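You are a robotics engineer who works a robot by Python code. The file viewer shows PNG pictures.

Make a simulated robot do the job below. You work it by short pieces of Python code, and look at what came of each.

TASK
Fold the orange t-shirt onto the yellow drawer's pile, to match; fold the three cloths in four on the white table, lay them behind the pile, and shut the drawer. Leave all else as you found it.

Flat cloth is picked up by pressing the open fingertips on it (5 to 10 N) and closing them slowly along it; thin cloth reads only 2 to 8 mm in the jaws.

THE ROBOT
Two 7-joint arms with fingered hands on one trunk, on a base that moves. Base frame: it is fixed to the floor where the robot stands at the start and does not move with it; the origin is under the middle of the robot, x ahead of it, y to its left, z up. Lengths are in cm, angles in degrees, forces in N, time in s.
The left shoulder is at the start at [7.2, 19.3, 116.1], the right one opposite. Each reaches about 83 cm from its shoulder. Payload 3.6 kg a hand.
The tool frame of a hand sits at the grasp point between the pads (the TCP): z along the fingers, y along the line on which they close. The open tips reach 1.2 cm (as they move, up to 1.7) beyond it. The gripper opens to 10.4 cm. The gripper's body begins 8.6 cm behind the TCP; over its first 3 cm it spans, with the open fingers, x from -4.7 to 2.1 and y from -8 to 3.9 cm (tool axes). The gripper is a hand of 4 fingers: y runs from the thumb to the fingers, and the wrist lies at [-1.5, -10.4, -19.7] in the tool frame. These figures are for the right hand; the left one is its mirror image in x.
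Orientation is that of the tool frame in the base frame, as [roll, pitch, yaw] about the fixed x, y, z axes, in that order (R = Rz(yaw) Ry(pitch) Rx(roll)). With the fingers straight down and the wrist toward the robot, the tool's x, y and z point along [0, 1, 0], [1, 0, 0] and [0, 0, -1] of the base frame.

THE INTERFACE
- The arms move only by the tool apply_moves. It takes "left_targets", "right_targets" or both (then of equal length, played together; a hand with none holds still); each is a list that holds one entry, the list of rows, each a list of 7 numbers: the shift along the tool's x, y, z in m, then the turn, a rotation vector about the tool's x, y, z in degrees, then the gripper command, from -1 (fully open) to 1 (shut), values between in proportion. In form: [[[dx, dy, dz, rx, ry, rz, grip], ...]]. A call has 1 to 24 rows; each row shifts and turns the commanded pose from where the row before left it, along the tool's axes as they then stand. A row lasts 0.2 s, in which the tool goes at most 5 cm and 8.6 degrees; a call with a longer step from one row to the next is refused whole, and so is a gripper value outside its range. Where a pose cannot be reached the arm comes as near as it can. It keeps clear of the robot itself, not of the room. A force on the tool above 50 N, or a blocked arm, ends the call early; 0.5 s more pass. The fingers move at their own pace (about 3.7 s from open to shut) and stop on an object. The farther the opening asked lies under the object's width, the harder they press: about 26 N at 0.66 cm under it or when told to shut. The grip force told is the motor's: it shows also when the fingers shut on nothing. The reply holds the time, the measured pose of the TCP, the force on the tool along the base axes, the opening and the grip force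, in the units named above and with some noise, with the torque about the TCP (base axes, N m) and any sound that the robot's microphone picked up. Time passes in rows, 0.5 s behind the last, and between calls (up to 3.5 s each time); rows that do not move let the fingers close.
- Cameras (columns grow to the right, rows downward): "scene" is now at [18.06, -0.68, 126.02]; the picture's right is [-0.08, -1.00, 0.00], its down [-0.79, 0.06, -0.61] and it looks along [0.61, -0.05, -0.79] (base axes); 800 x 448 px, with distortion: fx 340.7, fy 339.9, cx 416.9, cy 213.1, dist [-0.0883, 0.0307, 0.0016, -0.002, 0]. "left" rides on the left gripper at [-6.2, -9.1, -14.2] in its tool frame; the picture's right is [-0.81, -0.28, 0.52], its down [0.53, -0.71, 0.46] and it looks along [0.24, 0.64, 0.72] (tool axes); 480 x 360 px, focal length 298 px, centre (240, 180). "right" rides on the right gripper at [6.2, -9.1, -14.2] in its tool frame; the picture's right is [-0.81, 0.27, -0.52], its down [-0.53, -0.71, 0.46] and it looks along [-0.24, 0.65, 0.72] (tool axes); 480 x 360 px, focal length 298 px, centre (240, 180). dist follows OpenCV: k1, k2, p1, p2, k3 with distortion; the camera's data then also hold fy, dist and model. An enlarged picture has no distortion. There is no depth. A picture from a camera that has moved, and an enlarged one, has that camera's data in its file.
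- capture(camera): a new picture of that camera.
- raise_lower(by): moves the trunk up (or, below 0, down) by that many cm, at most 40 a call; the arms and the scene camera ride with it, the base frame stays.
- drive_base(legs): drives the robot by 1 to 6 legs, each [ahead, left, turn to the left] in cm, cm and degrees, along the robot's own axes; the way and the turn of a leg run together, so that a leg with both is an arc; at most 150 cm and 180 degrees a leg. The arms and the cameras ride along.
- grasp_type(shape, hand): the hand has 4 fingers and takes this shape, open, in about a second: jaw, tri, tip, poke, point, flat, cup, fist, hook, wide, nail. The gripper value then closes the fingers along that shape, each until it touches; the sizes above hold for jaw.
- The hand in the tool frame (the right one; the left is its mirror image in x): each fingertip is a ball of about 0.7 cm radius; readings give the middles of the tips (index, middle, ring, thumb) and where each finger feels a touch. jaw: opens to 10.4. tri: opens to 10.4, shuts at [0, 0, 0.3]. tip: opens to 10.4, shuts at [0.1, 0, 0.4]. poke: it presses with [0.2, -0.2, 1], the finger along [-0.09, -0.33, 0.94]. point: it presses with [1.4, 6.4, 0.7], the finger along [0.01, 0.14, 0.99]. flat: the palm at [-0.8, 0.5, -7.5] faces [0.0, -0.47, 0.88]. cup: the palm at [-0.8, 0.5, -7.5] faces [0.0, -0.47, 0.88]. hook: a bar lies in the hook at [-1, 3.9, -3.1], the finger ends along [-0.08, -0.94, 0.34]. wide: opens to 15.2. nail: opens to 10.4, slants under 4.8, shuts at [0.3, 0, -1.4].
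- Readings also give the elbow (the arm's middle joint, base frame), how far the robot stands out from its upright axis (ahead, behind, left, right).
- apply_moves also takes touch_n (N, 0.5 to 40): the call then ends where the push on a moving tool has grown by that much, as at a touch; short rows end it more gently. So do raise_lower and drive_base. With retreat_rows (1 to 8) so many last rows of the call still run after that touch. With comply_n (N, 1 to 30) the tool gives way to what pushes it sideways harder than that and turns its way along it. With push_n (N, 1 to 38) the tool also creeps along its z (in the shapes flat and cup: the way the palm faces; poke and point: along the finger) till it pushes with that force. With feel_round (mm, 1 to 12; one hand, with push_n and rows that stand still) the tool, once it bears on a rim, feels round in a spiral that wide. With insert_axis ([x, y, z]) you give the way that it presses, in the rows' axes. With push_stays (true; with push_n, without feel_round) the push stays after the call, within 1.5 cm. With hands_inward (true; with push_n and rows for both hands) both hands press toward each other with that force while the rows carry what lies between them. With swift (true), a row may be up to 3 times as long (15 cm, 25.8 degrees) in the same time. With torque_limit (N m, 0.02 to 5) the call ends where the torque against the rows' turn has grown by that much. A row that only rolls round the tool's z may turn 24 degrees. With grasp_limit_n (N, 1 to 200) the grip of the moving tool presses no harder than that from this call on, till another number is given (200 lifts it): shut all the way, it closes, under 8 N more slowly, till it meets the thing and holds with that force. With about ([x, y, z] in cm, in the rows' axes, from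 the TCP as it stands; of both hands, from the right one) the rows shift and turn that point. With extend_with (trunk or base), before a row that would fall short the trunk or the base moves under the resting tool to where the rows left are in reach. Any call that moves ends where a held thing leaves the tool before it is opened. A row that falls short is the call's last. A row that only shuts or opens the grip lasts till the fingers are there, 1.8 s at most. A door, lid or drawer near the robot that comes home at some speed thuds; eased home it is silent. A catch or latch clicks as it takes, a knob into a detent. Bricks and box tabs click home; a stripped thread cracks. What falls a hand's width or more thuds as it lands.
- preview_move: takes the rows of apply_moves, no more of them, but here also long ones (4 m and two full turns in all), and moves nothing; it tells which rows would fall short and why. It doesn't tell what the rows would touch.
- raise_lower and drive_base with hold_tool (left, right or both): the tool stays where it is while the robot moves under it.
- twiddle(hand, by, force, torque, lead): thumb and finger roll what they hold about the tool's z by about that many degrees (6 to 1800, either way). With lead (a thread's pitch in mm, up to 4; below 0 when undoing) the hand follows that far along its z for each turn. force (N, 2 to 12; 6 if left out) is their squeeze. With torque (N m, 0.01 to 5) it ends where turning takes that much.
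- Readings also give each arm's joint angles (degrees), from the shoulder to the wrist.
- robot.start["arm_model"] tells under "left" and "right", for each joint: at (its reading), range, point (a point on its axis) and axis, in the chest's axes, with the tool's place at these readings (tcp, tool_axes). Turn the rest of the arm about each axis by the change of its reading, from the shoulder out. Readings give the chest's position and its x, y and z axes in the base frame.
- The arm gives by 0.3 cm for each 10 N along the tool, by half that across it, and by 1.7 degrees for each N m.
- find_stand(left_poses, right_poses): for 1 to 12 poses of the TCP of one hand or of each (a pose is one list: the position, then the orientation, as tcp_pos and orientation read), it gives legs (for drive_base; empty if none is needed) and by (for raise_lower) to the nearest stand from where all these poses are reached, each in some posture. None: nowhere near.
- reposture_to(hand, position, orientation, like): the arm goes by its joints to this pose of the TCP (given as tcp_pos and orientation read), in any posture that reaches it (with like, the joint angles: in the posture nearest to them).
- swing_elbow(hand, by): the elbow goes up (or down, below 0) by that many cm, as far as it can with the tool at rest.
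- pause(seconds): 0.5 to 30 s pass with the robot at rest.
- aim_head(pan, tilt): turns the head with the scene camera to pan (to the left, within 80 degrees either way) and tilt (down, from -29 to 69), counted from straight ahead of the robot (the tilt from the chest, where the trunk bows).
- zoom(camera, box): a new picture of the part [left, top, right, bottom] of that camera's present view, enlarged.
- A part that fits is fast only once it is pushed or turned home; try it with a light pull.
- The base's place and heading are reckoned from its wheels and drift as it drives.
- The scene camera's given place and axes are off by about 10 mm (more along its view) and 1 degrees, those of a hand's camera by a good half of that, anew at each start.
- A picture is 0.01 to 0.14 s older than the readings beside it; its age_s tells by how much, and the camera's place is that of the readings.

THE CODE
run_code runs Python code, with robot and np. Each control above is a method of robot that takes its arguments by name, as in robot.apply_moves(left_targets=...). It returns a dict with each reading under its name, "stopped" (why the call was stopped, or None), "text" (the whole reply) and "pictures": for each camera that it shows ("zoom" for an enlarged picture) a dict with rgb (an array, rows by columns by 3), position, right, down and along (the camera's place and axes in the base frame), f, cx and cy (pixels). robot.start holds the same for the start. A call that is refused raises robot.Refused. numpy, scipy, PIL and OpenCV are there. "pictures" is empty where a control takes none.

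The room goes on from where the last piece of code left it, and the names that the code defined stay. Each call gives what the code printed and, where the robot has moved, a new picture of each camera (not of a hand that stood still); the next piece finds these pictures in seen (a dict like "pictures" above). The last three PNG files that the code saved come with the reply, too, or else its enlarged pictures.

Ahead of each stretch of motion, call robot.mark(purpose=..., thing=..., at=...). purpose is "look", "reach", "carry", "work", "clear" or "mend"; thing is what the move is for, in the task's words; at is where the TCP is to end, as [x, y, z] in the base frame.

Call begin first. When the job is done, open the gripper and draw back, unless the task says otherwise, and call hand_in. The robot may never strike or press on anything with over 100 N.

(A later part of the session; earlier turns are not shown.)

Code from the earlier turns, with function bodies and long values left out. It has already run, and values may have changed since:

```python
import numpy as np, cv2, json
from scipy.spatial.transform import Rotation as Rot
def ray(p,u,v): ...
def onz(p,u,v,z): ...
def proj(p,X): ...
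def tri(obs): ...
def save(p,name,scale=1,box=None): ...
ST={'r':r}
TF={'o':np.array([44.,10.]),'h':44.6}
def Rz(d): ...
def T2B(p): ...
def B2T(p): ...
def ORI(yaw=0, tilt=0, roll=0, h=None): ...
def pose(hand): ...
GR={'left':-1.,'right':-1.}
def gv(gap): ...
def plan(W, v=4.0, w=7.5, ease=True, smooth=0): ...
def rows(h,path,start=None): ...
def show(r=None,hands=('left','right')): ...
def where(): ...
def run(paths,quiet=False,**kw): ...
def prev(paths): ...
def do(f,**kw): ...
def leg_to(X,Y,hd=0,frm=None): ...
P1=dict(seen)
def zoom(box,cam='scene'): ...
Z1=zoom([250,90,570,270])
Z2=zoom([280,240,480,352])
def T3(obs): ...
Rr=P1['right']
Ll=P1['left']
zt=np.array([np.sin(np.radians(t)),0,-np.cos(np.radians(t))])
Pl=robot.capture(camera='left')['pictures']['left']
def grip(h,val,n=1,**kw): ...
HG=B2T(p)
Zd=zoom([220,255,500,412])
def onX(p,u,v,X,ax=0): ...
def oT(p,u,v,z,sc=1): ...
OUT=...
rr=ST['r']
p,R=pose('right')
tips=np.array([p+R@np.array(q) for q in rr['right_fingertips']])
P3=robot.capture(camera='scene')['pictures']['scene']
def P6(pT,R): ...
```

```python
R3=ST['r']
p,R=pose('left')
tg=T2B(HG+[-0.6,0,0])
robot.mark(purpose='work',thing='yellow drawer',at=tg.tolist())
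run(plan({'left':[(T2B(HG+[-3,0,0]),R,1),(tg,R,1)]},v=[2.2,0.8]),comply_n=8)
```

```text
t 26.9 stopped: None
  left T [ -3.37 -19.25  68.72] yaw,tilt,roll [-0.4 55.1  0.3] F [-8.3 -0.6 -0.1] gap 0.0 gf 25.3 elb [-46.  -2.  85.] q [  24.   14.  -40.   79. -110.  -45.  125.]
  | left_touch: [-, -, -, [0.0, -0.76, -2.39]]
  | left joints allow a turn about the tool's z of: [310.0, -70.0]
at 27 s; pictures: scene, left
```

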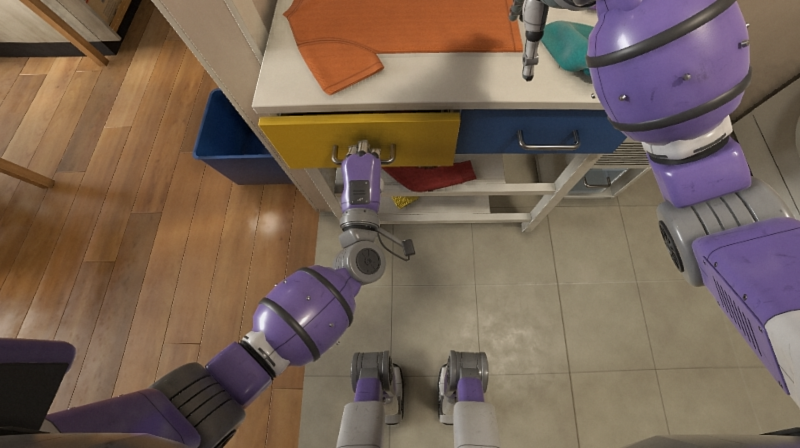

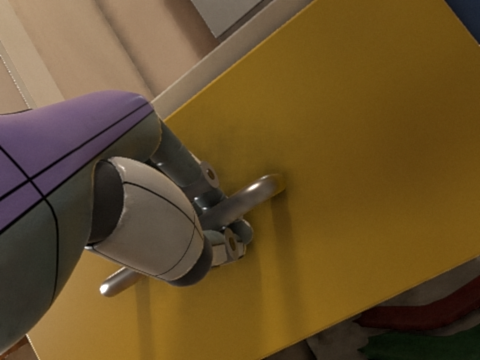

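```python
p,R=pose('left');pt=B2T(p)
robot.mark(purpose='clear',thing="yellow drawer's handle",at=T2B([-13,-15,88]).tolist())
run({'left':[(T2B(pt+[-0.5,0,0.2]),R,0.6),(T2B(pt+[-1.0,0,0.4]),R,gv(3.2)),(T2B(pt+[-1.4,0,0.6]),R,gv(3.2))]+[(T2B(pt+[-1.5,0,0.7]),R,gv(3.2))]*3})
p,R=pose('left');pt=B2T(p)
pl=plan({'left':[(T2B(pt-5*zt),R,gv(3.5)),(T2B([-13,-16,81]),ORI(0,25),gv(4)),(T2B([-12.5,-15,88]),ORI(0,0),gv(4))]},v=[2,4,4],smooth=1)
t=prev(pl)
if 'short' not in t: run(pl)
```

```text
t 28.5 stopped: None
  left T [ -4.66 -19.18  69.76] yaw,tilt,roll [ 0.1 55.2  0.2] F [-6.8  0.8 -0.6] gap 3.48 gf 0.0 elb [-47.  -2.  85.] q [  22.   14.  -39.   84. -109.  -45.  122.]
  | left_mean force: [-4.49, -3.72, -1.37]
  | left_touch: [[-0.85, 2.53, 1.2], [1.0, 4.27, -0.11], -, -]
  | right_mean force: [-0.15, 0.06, 0.26]
  | left joints allow a turn about the tool's z of: [310.0, -50.0]
every row is in reach
left fingertips at the last pose, as now bent (base frame): [[48.0, -7.9, 87.6], [46.8, -6.7, 87.7], [45.5, -5.6, 88.0], [44.1, -10.9, 87.8]]
t 31.3 stopped: None
  left T [-12.14 -14.97  88.07] yaw,tilt,roll [-0.3 -0.2 -0.4] F [ 0.1  0.1 -0.3] gap 3.92 gf 0.0 elb [-38.  -1.  86.] q [  38.   14.  -20.  142.    2. -112.   26.]
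  | left joints allow a turn about the tool's z of: [260.0, -50.0]
at 31 s; pictures: scene, left
```

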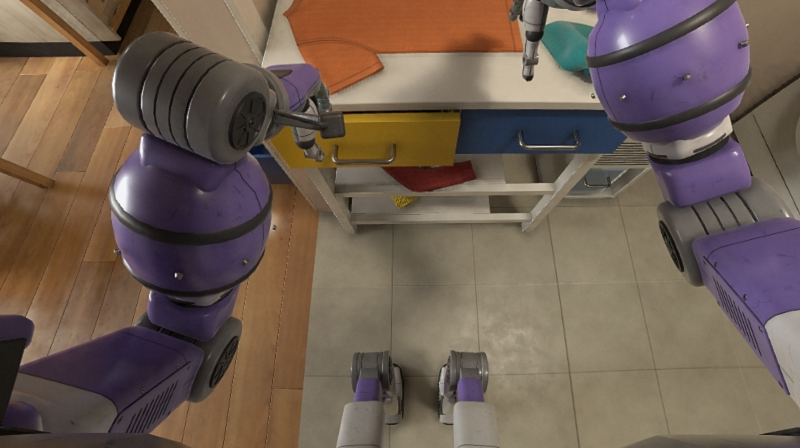

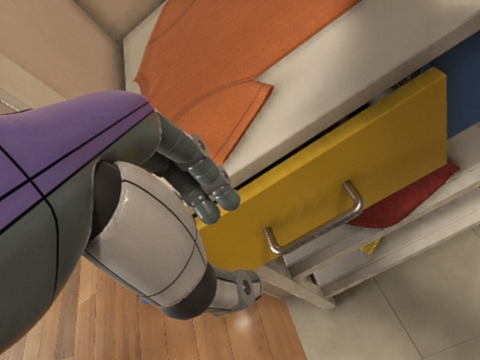

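```python
P4=dict(seen);R4=ST['r']
def tipsB(r,h):
    p=np.array(r[h+'_tcp_pos']);R=Rot.from_euler('xyz',r[h+'_orientation'],degrees=True).as_matrix()
    return np.array([p+R@np.array(q) for q in r[h+'_fingertips']])
def overlay(p,pts,rad=0.7,sc=2,col=(0,255,0),im=None):
    im=cv2.resize(p['rgb'],None,fx=sc,fy=sc,interpolation=cv2.INTER_CUBIC) if im is None else im
    for X,(u,v) in zip(pts,proj(p,pts)):
        d=(X-p['position'])@p['along']
        cv2.circle(im,(int(u*sc*8),int(v*sc*8)),int(max(1,rad*p['f']/d*sc)*8),col,1,cv2.LINE_AA,3)
    return im
ZL=zoom([170,160,290,330],'left');ZR=zoom([170,130,330,360],'right')
a=overlay(ZL,tipsB(R4,'left'));b=overlay(ZR,tipsB(R4,'right'))
save(np.hstack([a,b]),'a.png')
ZSa=zoom([270,75,400,170]);ZSb=zoom([460,0,600,95])
save(overlay(ZSa,tipsB(R4,'left')),'b.png');save(overlay(ZSb,tipsB(R4,'right')),'c.png')
print(proj(ZL,tipsB(R4,'left'))*2,proj(ZR,tipsB(R4,'right'))*2+[960,0],proj(ZSa,tipsB(R4,'left'))*2,proj(ZSb,tipsB(R4,'right'))*2)
```

```text
[[510.17 162.07]
 [423.88 220.5 ]
 [322.68 261.35]
 [586.75 506.7 ]] [[1467.07  116.19]
 [1518.29  151.75]
 [1582.84  184.58]
 [1316.    662.96]] [[712.   440.11]
 [592.11 445.22]
 [463.47 424.46]
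 [633.84 769.4 ]] [[664.76 194.07]
 [752.98 196.13]
 [858.99 179.7 ]
 [782.69 712.76]]
at 31 s; pictures: a.png, b.png, c.png
```

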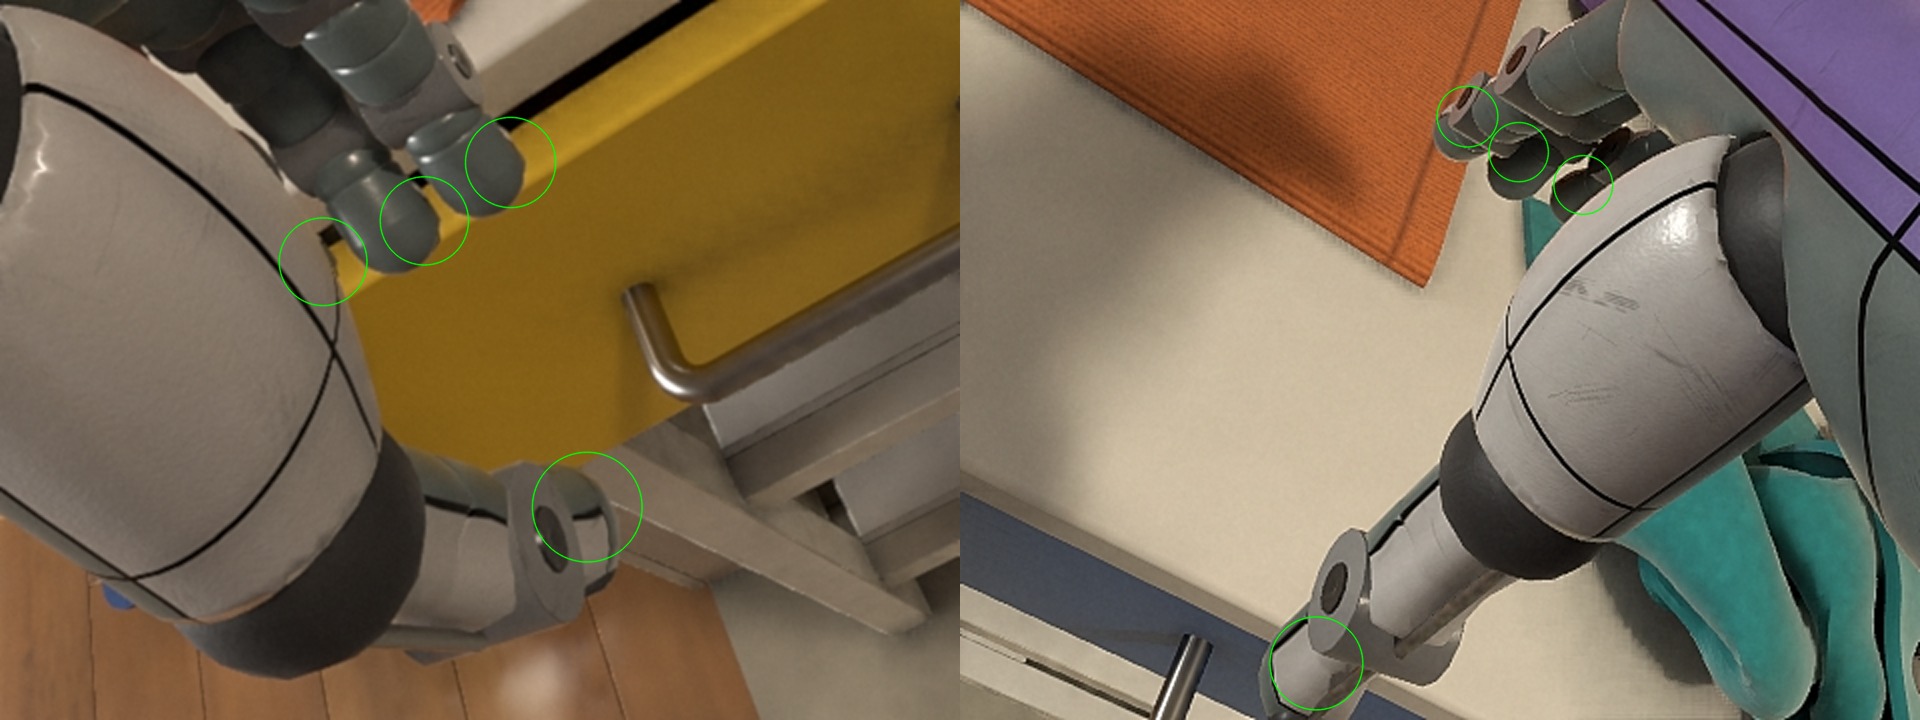

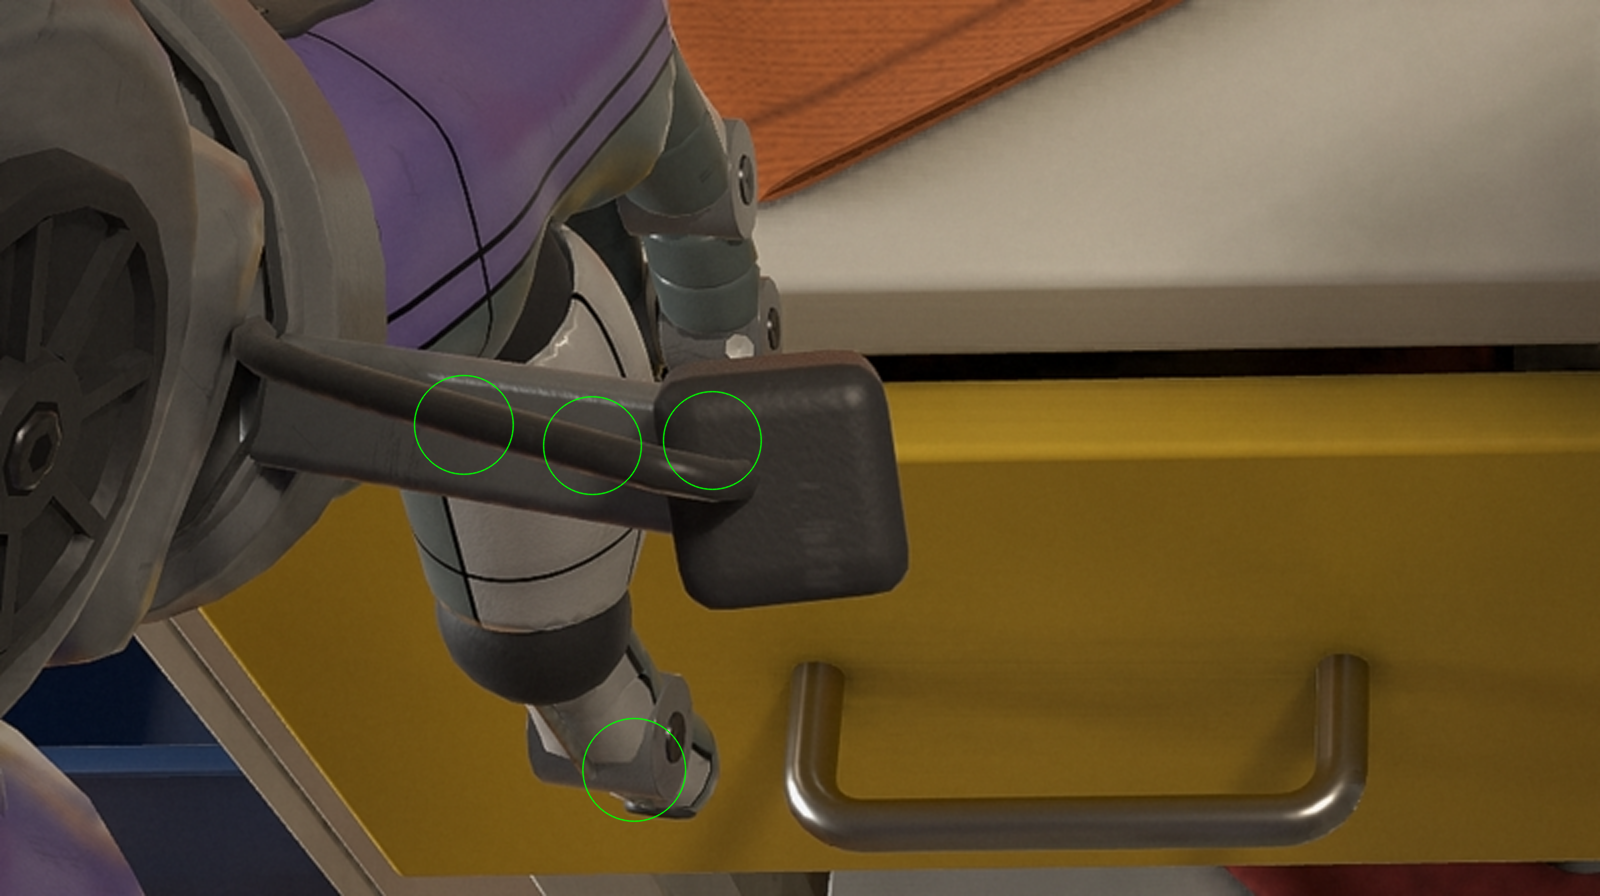

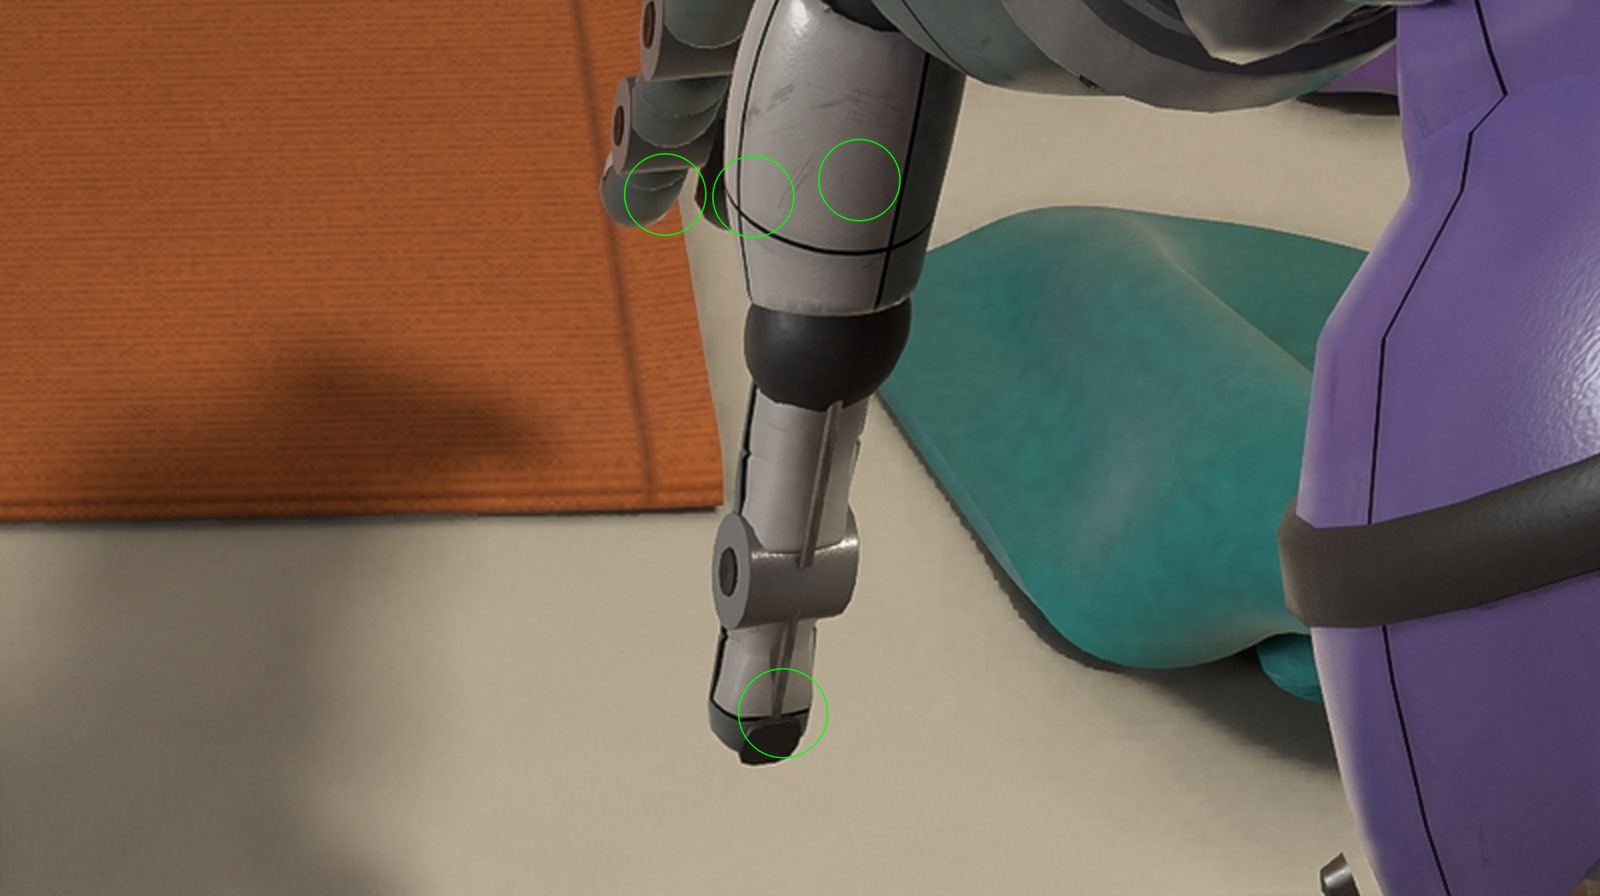

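```python
from scipy.optimize import least_squares
CAL={'scene':np.zeros(6),'left':np.zeros(6),'right':np.zeros(6)}
def corr(p,cam,c=None):
    c=CAL[cam] if c is None else c
    Rc=np.array([p['right'],p['down'],p['along']]).T
    Rn=Rc@Rot.from_rotvec(np.radians(c[3:])).as_matrix()
    q=dict(p);q['position']=np.array(p['position'])+Rc@c[:3];q['right'],q['down'],q['along']=Rn.T
    return q
tl=tipsB(R4,'left');tr=tipsB(R4,'right')
KN=[('left',ZL,239,85,tl[0],.05),('left',ZL,196,113.5,tl[1],.05),('left',ZL,281,263,tl[3],.15),
    ('right',ZR,251.5,66,tr[0],.06),('right',ZR,278.5,85,tr[1],.06),('right',ZR,310,100,tr[2],.1),('right',ZR,172.5,340,tr[3],.12),
    ('scene',ZSb,321,93,tr[0],.08),('scene',ZSb,379,354,tr[3],.1),('scene',ZSa,334,382.5,tl[3],.12),
    ('scene',Z1,627.5,249,tr[0],.1),('scene',Z1,671.5,379,tr[3],.12)]
PT={'hemN':[('scene',Z1,656,315),('scene',ZSb,362,251.5),('right',ZR,231.5,143.5)],
    'hemF':[('scene',Z1,594,93.5),('right',Rr,737/2.5,178/2.5)],
    'slN1':[('scene',Z1,346,351),('left',P4['left'],274,86),('left',Ll,373,233)],
    'pitN':[('scene',Z1,332,319),('left',P4['left'],256,80)],
    'hl':[('scene',ZSa,409,337.5),('left',ZL,318.5,146)],
    'hr':[('scene',ZSa,671.5,334),('left',P4['left'],347,183.5)],
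    'hr0':[('scene',Z2,461.5,194),('left',Pl,772/2.5,535/2.5)],
    'bl':[('scene',Z1,183.5,49),('left',Ll,266,232),('left',P4['left'],123,40)],
    'blue':[('scene',P1['scene'],518.5,288),('right',ZR,118,320)]}
FLAT=['hemN','hemF','slN1','pitN']
names=list(PT)
def rres(p,u,v,X):
    o,d=ray(p,u,v);return np.cross(X-o,d)
def fit(ztab=None):
    x0=np.r_[np.zeros(18),np.concatenate([tri([(o[1],o[2],o[3]) for o in PT[n]])[0] for n in names]),80.3]
    def f(x):
        C=dict(scene=x[:6],left=x[6:12],right=x[12:18]);res=[]
        res+=list(x[:6]/[.6,.6,1.,.6,.6,.6])+list(x[6:12]/[.35,.35,.5,.4,.4,.4])+list(x[12:18]/[.35,.35,.5,.4,.4,.4])
        for cam,p,u,v,X,sg in KN: res+=list(rres(corr(p,cam,C[cam]),u,v,X)/sg)
        for i,n in enumerate(names):
            X=x[18+3*i:21+3*i]
            for cam,p,u,v in PT[n]: res+=list(rres(corr(p,cam,C[cam]),u,v,X)/(0.05+0.002*np.linalg.norm(X-p['position'])))
            if n in FLAT: res.append((X[2]-x[-1])/0.1)
            if n=='bl': res.append((X[2]-x[-1]+0.4)/0.2)
            if n in('hr0','blue'): res.append((B2T(X)[0]-0.55)/(0.15 if n=='hr0' else 0.5))
        if ztab: res.append((x[-1]-ztab)/0.1)
        return np.array(res)
    so=least_squares(f,x0);x=so.x
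    CAL.update(scene=x[:6],left=x[6:12],right=x[12:18]);print(CAL,'z',x[-1],'chi2',2*so.cost,len(so.fun))
    for i,n in enumerate(names): print(n,B2T(x[18+3*i:21+3*i]))
    return x
x=fit()
Z1c=corr(Z1,'scene')
for k,(u,v) in OUT.items(): print(k,oT(Z1c,u,v,x[-1],2))
print([oT(Z1c,u,v,x[-1]-0.4,2) for u,v in [(63,864),(1500,857),(367,98),(1560,83)]])
```

```text
{'scene': array([ 0.5 , -0.32, -1.4 , -0.91, -0.66,  0.35]), 'left': array([0.28, 0.03, 0.25, 0.35, 0.57, 0.06]), 'right': array([ 0.01, -0.2 , -0.09,  0.45,  0.17, -0.36])} z 80.32195946759741 chi2 28.399419996647655 124
hemN [ 10.15 -47.01  80.32]
hemF [ 42.82 -47.63  80.31]
slN1 [  7.   -22.39  80.34]
pitN [ 10.23 -21.06  80.31]
hl [ -3.61 -12.82  72.38]
hr [ -3.01 -23.22  71.02]
hr0 [  0.59 -23.12  69.82]
bl [55.45 -0.59 79.92]
blue [  0.51 -47.64  69.45]
hemN [ 10.04 -47.03  80.32]
hemF [ 43.18 -47.61  80.32]
pitF [ 43.74 -21.71  80.32]
slF1 [ 47.66 -22.97  80.32]
slF2 [ 53.25 -14.26  80.32]
shF [41.22 -6.99 80.32]
nkF [32.56 -2.57 80.32]
nkC [27.85 -3.99 80.32]
nkN [21.92 -2.32 80.32]
shN [12.92 -6.48 80.32]
slN2 [  1.36 -13.07  80.32]
slN1 [  6.9  -22.29  80.32]
pitN [ 10.34 -21.02  80.32]
[array([ 0.13,  0.1 , 79.92]), array([ -0.9 , -51.41,  79.92]), array([55.46, -0.89, 79.92]), array([ 54.41, -71.57,  79.92])]
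at 31 s; pictures: none, as the robot has not moved
```

```python
o=T2B([0.13,0.1,0])[:2];TF['o']=o;TF['h']=43.6
ZT=80.0
def topview(p,z=80.3,X=(-5,60),Y=(-78,5),res=18,cam='scene',grid=5,pts=None):
    q=corr(p,cam)
    W=int((Y[1]-Y[0])*res);H=int((X[1]-X[0])*res)
    yy=Y[1]-(np.arange(W)+.5)/res;xx=X[1]-(np.arange(H)+.5)/res
    G=np.stack(np.broadcast_arrays(xx[:,None],yy[None,:],z),-1).reshape(-1,3)
    GB=T2B(G);uv=proj(q,GB);uv[(GB-q['position'])@q['along']<1]=-10
    uv=uv.reshape(H,W,2).astype(np.float32)-0.5
    im=cv2.remap(p['rgb'],uv[...,0],uv[...,1],cv2.INTER_CUBIC)
    if grid:
        ov=im.copy()
        for x in np.arange(np.ceil(X[0]/grid)*grid,X[1],grid):
            v=int((X[1]-x)*res);cv2.line(ov,(0,v),(W,v),(255,255,255),1)
        for y in np.arange(np.ceil(Y[0]/grid)*grid,Y[1],grid):
            u=int((Y[1]-y)*res);cv2.line(ov,(u,0),(u,H),(255,255,255),1)
        im=cv2.addWeighted(im,0.72,ov,0.28,0)
        for x in np.arange(np.ceil(X[0]/grid)*grid,X[1],grid): cv2.putText(im,'%g'%x,(2,int((X[1]-x)*res)-2),0,0.5,(255,255,0),1,cv2.LINE_AA)
        for y in np.arange(np.ceil(Y[0]/grid)*grid,Y[1],grid): cv2.putText(im,'%g'%y,(int((Y[1]-y)*res)+2,14),0,0.5,(255,255,0),1,cv2.LINE_AA)
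    for a in (pts if pts is not None else []): cv2.circle(im,(int((Y[1]-a[1])*res),int((X[1]-a[0])*res)),int(0.7*res),(0,255,0),1,cv2.LINE_AA)
    return im
def zoomT(X,Y,z=80.3,cam='scene',pad=6):
    p=robot.capture(camera=cam)['pictures'][cam]
    uv=proj(corr(p,cam),T2B([[x,y,z] for x in X for y in Y]));H,W=p['rgb'].shape[:2]
    b=[max(0,uv[:,0].min()-pad),max(0,uv[:,1].min()-pad),min(W,uv[:,0].max()+pad),min(H,uv[:,1].max()+pad)]
    return zoom([int(a) for a in b],cam)
def goto(X,Y,hd=0,**kw):
    l,_=leg_to(X,Y,hd);r=do(robot.drive_base,legs=[l],**kw);show();where();return r
where()
robot.mark(purpose='reach',thing='orange t-shirt',at=T2B([3,-15,88]).tolist())
goto(-38,-28.5)
r=do(robot.aim_head,pan=0,tilt=52)
Za=zoomT((-3,57),(-60,2));save(topview(Za),'a.png')
```

```text
robot T [-53.11 -27.89] hd 0.1 chest [-47.48 -27.78 117.  ] bow 28.8 travel [-39.4, 14.2] out [64.0, 26.0, 32.0, 38.0] head [0.0, 68.0]
t 32.9 stopped: None
  left T [  2.88 -16.04  88.  ] yaw,tilt,roll [ 0.7 -0.4 -0.3] F [ 0.1 -0.1  0.1] gap 3.92 gf 0.0 elb [-23.  -3.  86.] q [  38.   14.  -20.  142.    2. -112.   26.]
  right T [ 17.95 -44.16  89.18] yaw,tilt,roll [-0.4  0.   0. ] F [0.  0.  0.1] gap 10.36 gf 0.1 elb [-13. -60.  94.] q [ 63.  24. -26. 110.  20. -96.  31.]
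robot T [-38.23 -28.12] hd -0.2 chest [-32.62 -28.47 117.  ] bow 28.8 travel [-39.4, 14.2] out [64.0, 26.0, 32.0, 38.0] head [0.0, 68.0]
at 34 s; pictures: scene, right, left, a.png
```

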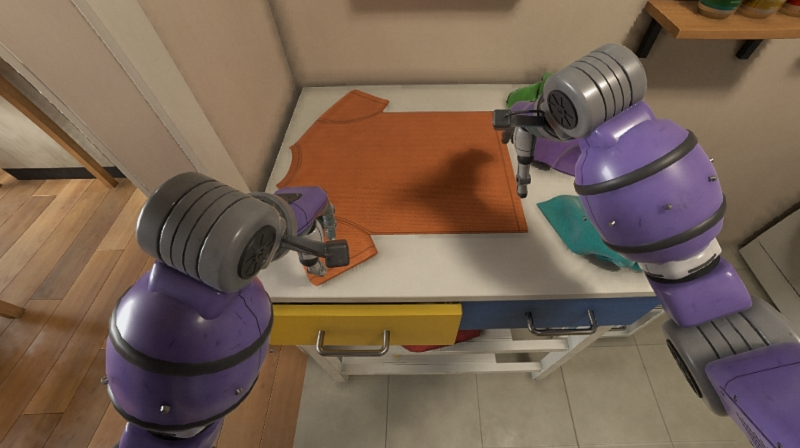

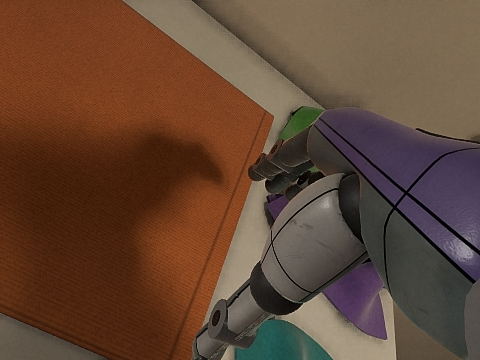

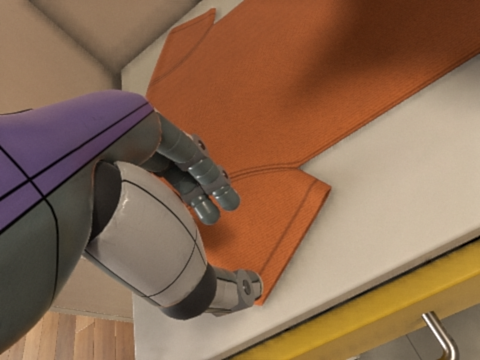

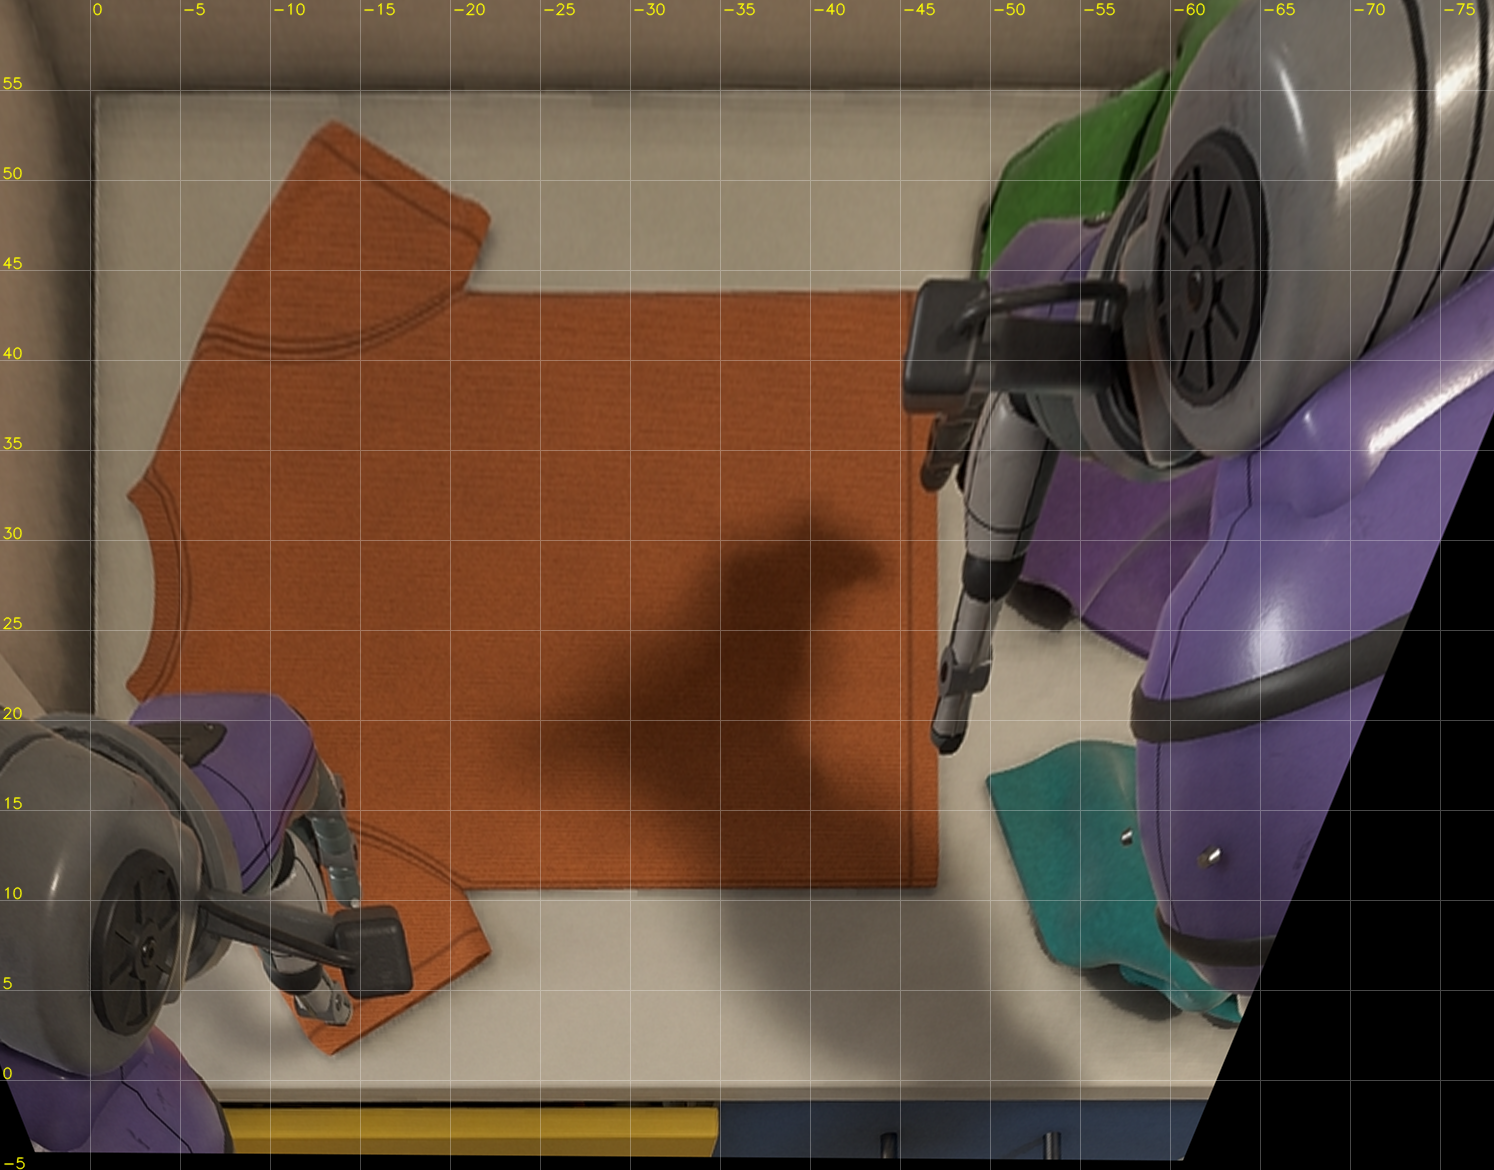

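```python
robot.mark(purpose='reach',thing='orange t-shirt',at=T2B([5,-14.6,81.3]).tolist())
def W(X,Y,Z,yaw=0,tilt=0,gap=None,roll=0): return (T2B([X,Y,Z]),ORI(yaw,tilt,roll),None if gap is None else (gv(gap) if gap>0 else 1.))
pl=plan({'left':[W(4.6,-14.9,85,gap=3.6),W(5,-14.6,82.4,gap=3.6)],'right':[W(13,-44.2,85.5,gap=3.0),W(12.1,-44.2,82.4,gap=3.0)]},v=[0.8,0.8],smooth=1)
t=prev(pl)
if 'short' not in t: run(pl)
def look(X=(-3,57),Y=(-60,2),z=80.3,name='a.png',res=18,hands=()):
    Z=zoomT(X,Y,z);pts=[B2T(q) for h in hands for q in tipsB(ST['r'],h)]
    save(topview(Z,z,X,Y,res,pts=pts),name);return Z
def handview(h,name,z=80.3,res=30,d=12):
    p=robot.capture(camera=h)['pictures'][h];c=B2T(ST['r'][h+'_tcp_pos'])
    a=topview(p,z,(c[0]-d,c[0]+d),(c[1]-d,c[1]+d),res,cam=h,grid=2,pts=[B2T(q) for q in tipsB(ST['r'],h)])
    b=cv2.resize(p['rgb'],(int(a.shape[0]*4/3),a.shape[0]),interpolation=cv2.INTER_CUBIC)
    save(np.hstack([b,a]),name);return p
handview('left','b.png');handview('right','c.png');
```

```text
every row is in reach
left fingertips at the last pose, as now bent (base frame): [[60.0, 4.5, 82.0], [58.9, 5.7, 82.0], [57.7, 6.9, 82.4], [55.6, 1.1, 82.1]]
right fingertips at the last pose, as now bent (base frame): [[87.0, -9.1, 82.1], [88.3, -10.3, 82.0], [89.4, -11.5, 82.4], [79.0, -17.6, 82.2]]
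t 37.4 stopped: None
  left T [  5.03 -14.56  82.39] yaw,tilt,roll [0.1 0.1 0.2] F [0.1 0.1 0. ] gap 3.68 gf 0.0 elb [-26.  -1.  86.] q [ 32.  16. -18. 133.   2. -96.  24.]
  right T [ 12.04 -44.25  82.4 ] yaw,tilt,roll [0.1 0.1 0. ] F [0.1 0.1 0.5] gap 2.92 gf 0.1 elb [-20. -61.  90.] q [ 47.  28. -26. 119.  15. -89.  34.]
  | left joints allow a turn about the tool's z of: [250.0, -80.0]
  | right joints allow a turn about the tool's z of: [90.0, -220.0]
at 37 s; pictures: scene, right, left, b.png, c.png
```

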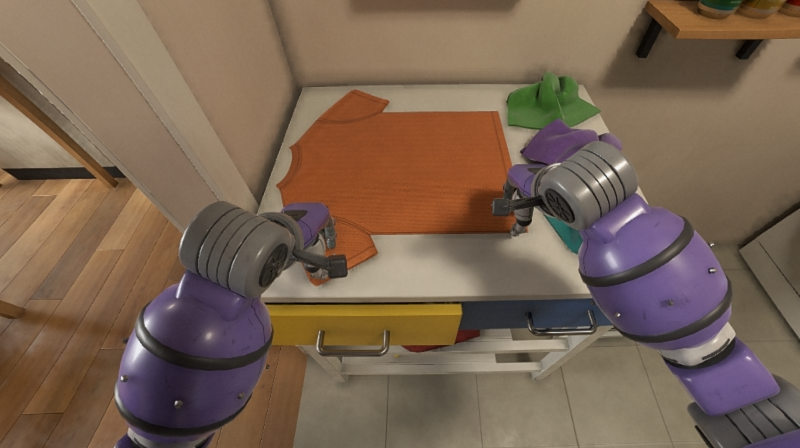

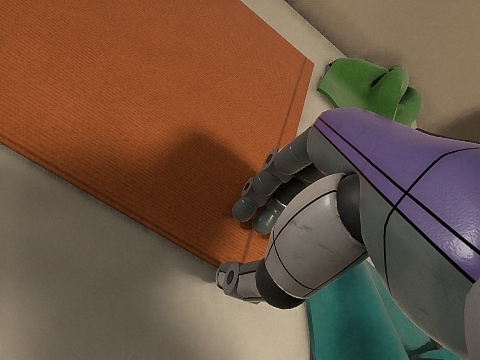

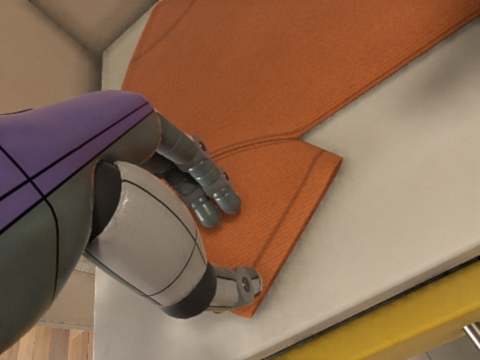

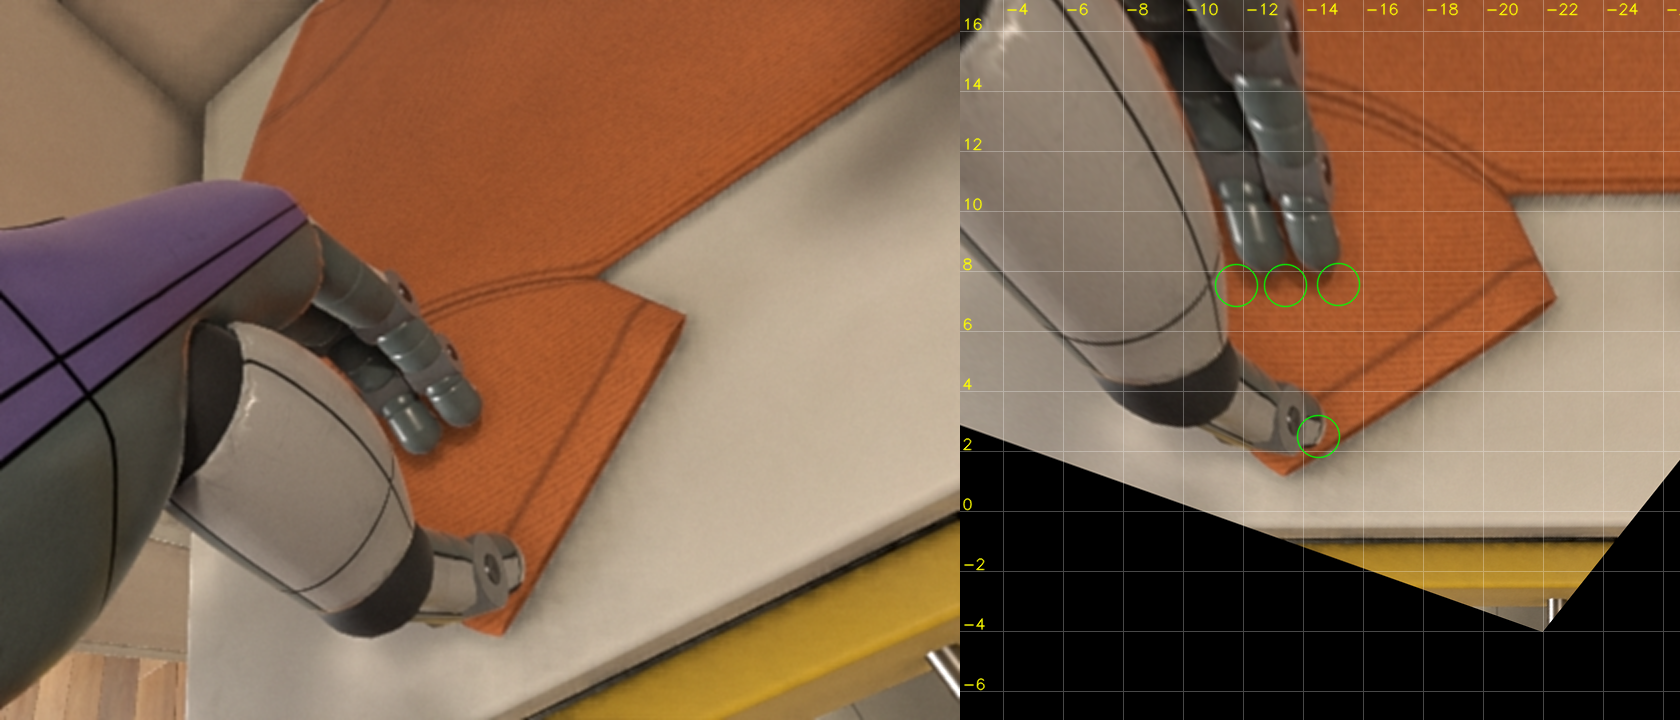

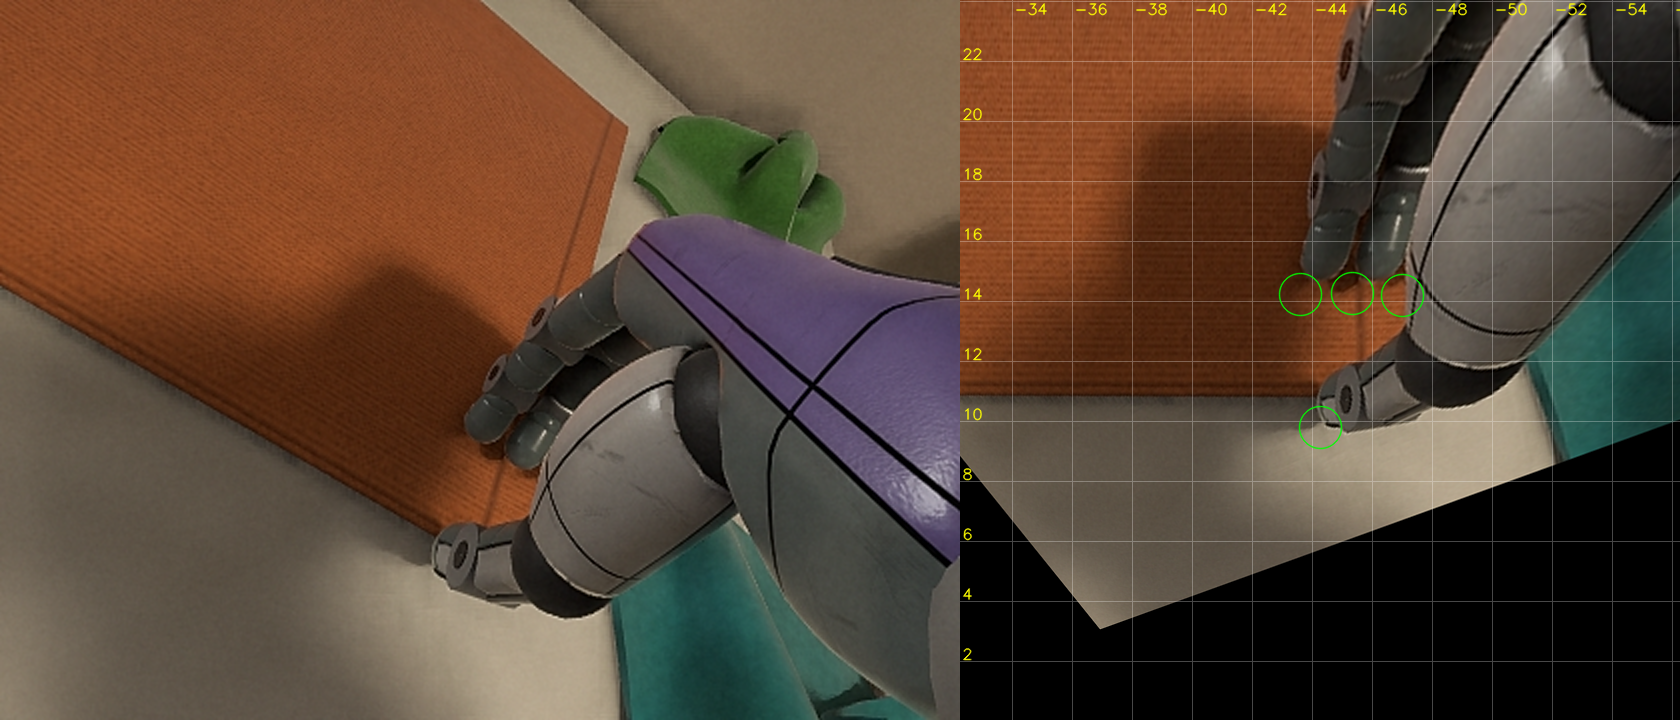

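```python
def press(hs,n=6,k=5,down=0.):
    R={h+'_targets':[[[0,0,down/100 if i==0 else 0,0,0,0,float(GR[h])] for i in range(k)]] for h in hs}
    r=robot.apply_moves(**R,push_n=n);ST['r']=r;show(r,hs);return r
press(['left','right'],6,5);
print(ST['r']['left_fingertips'],ST['r']['right_fingertips'])
```

```text
t 38.8 stopped: None
  left T [  4.98 -14.54  81.33] yaw,tilt,roll [0.1 0.1 0.2] F [-0.4 -0.1  4.5] gap 3.68 gf 0.0 elb [-27.  -1.  86.] q [ 30.  17. -18. 132.   2. -94.  25.]
  right T [ 12.1  -44.21  81.33] yaw,tilt,roll [0.1 0.2 0. ] F [0.2 0.1 2.6] gap 2.94 gf 0.1 elb [-20. -61.  90.] q [ 46.  28. -27. 118.  14. -87.  34.]
  | left_mean force: [0.11, 0.05, 1.03]
  | right_mean force: [-0.04, 0.11, 0.81]
  | left joints allow a turn about the tool's z of: [250.0, -80.0]
  | right joints allow a turn about the tool's z of: [90.0, -220.0]
[[-0.61, 2.53, 0.47], [1.13, 2.5, 0.33], [2.78, 2.48, -0.05], [0.04, -2.56, 0.33]] [[0.63, 2.18, 0.4], [-1.1, 2.22, 0.43], [-2.74, 2.15, -0.07], [-0.01, -2.24, 0.25]]
at 39 s; pictures: scene, right, left
```

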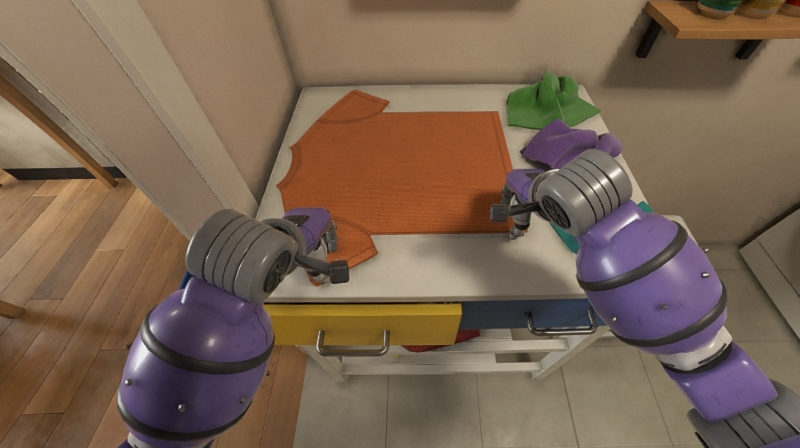

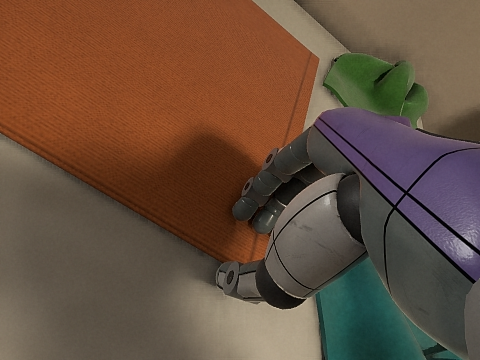

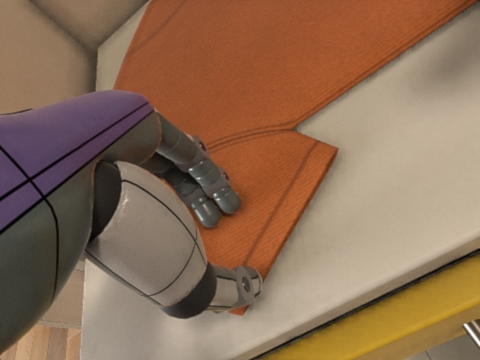

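```python
def pinch(spec,n=7,lead=3,step=0.4,tail=3,**kw):
    # spec: {hand:(gap now, share of the closing that the TCP follows along tool y: +0.5 fingers stand, -0.5 thumb stands)}
    N=max(int(np.ceil((g-1.2)/step)) for g,_ in spec.values());R={}
    for h,(g,sh) in spec.items():
        rw=[[0,0,0,0,0,0,float(GR[h])] for _ in range(lead)]
        k=max(1,int((g-1.2)/step));gs=list(np.linspace(g,1.2,k+1)[1:])
        rw+=[[0,0,0,0,0,0,float(GR[h])] for _ in range(N-k)]
        last=g
        for a in gs: rw.append([0,sh*(last-a)/100,0,0,0,0,gv(a)]);last=a
        rw+=[[0,sh*0.4/100,0,0,0,0,1.],[0,sh*0.3/100,0,0,0,0,1.]]+[[0,0,0,0,0,0,1.]]*tail
        R[h+'_targets']=[rw];GR[h]=1.
    r=robot.apply_moves(**R,push_n=n,**kw);ST['r']=r;show(r,list(spec));return r
robot.mark(purpose='work',thing='orange t-shirt',at=T2B([6.5,-14.6,81.3]).tolist())
pinch({'left':(3.6,0.5),'right':(3.0,0.4)})
print(ST['r']['left_fingertips'],ST['r']['right_fingertips'])
def hz(name='a.png'):
    a=zoom([150,150,330,330],'left');b=zoom([150,150,330,330],'right')
    save(np.hstack([a['rgb'],b['rgb']]),name,1.8)
hz()
```

```text
t 42.3 stopped: None
  left T [  6.55 -14.71  81.21] yaw,tilt,roll [-0.1  0.4 -0.2] F [-0.3 -0.4  7.8] gap 0.66 gf 26.4 elb [-26.  -1.  86.] q [ 32.  16. -18. 129.   3. -92.  24.]
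  right T [ 13.14 -44.25  81.21] yaw,tilt,roll [ 0.1  0.6 -0. ] F [-0.1 -1.4  8.9] gap 0.46 gf 26.0 elb [-20. -61.  90.] q [ 47.  28. -27. 116.  14. -86.  34.]
  | left_mean force: [0.27, -1.3, 6.94]
  | right_mean force: [-0.5, -0.38, 7.72]
  | left joints allow a turn about the tool's z of: [240.0, -80.0]
  | right joints allow a turn about the tool's z of: [100.0, -210.0]
[[-0.05, 1.23, 0.24], [1.09, 0.69, 0.24], [2.73, 0.63, 0.0], [-0.14, -0.11, -0.15]] [[0.79, 0.82, 0.34], [-1.09, 0.67, 0.2], [-2.67, 0.56, 0.02], [0.08, 0.24, -0.16]]
at 43 s; pictures: scene, right, left, a.png
```

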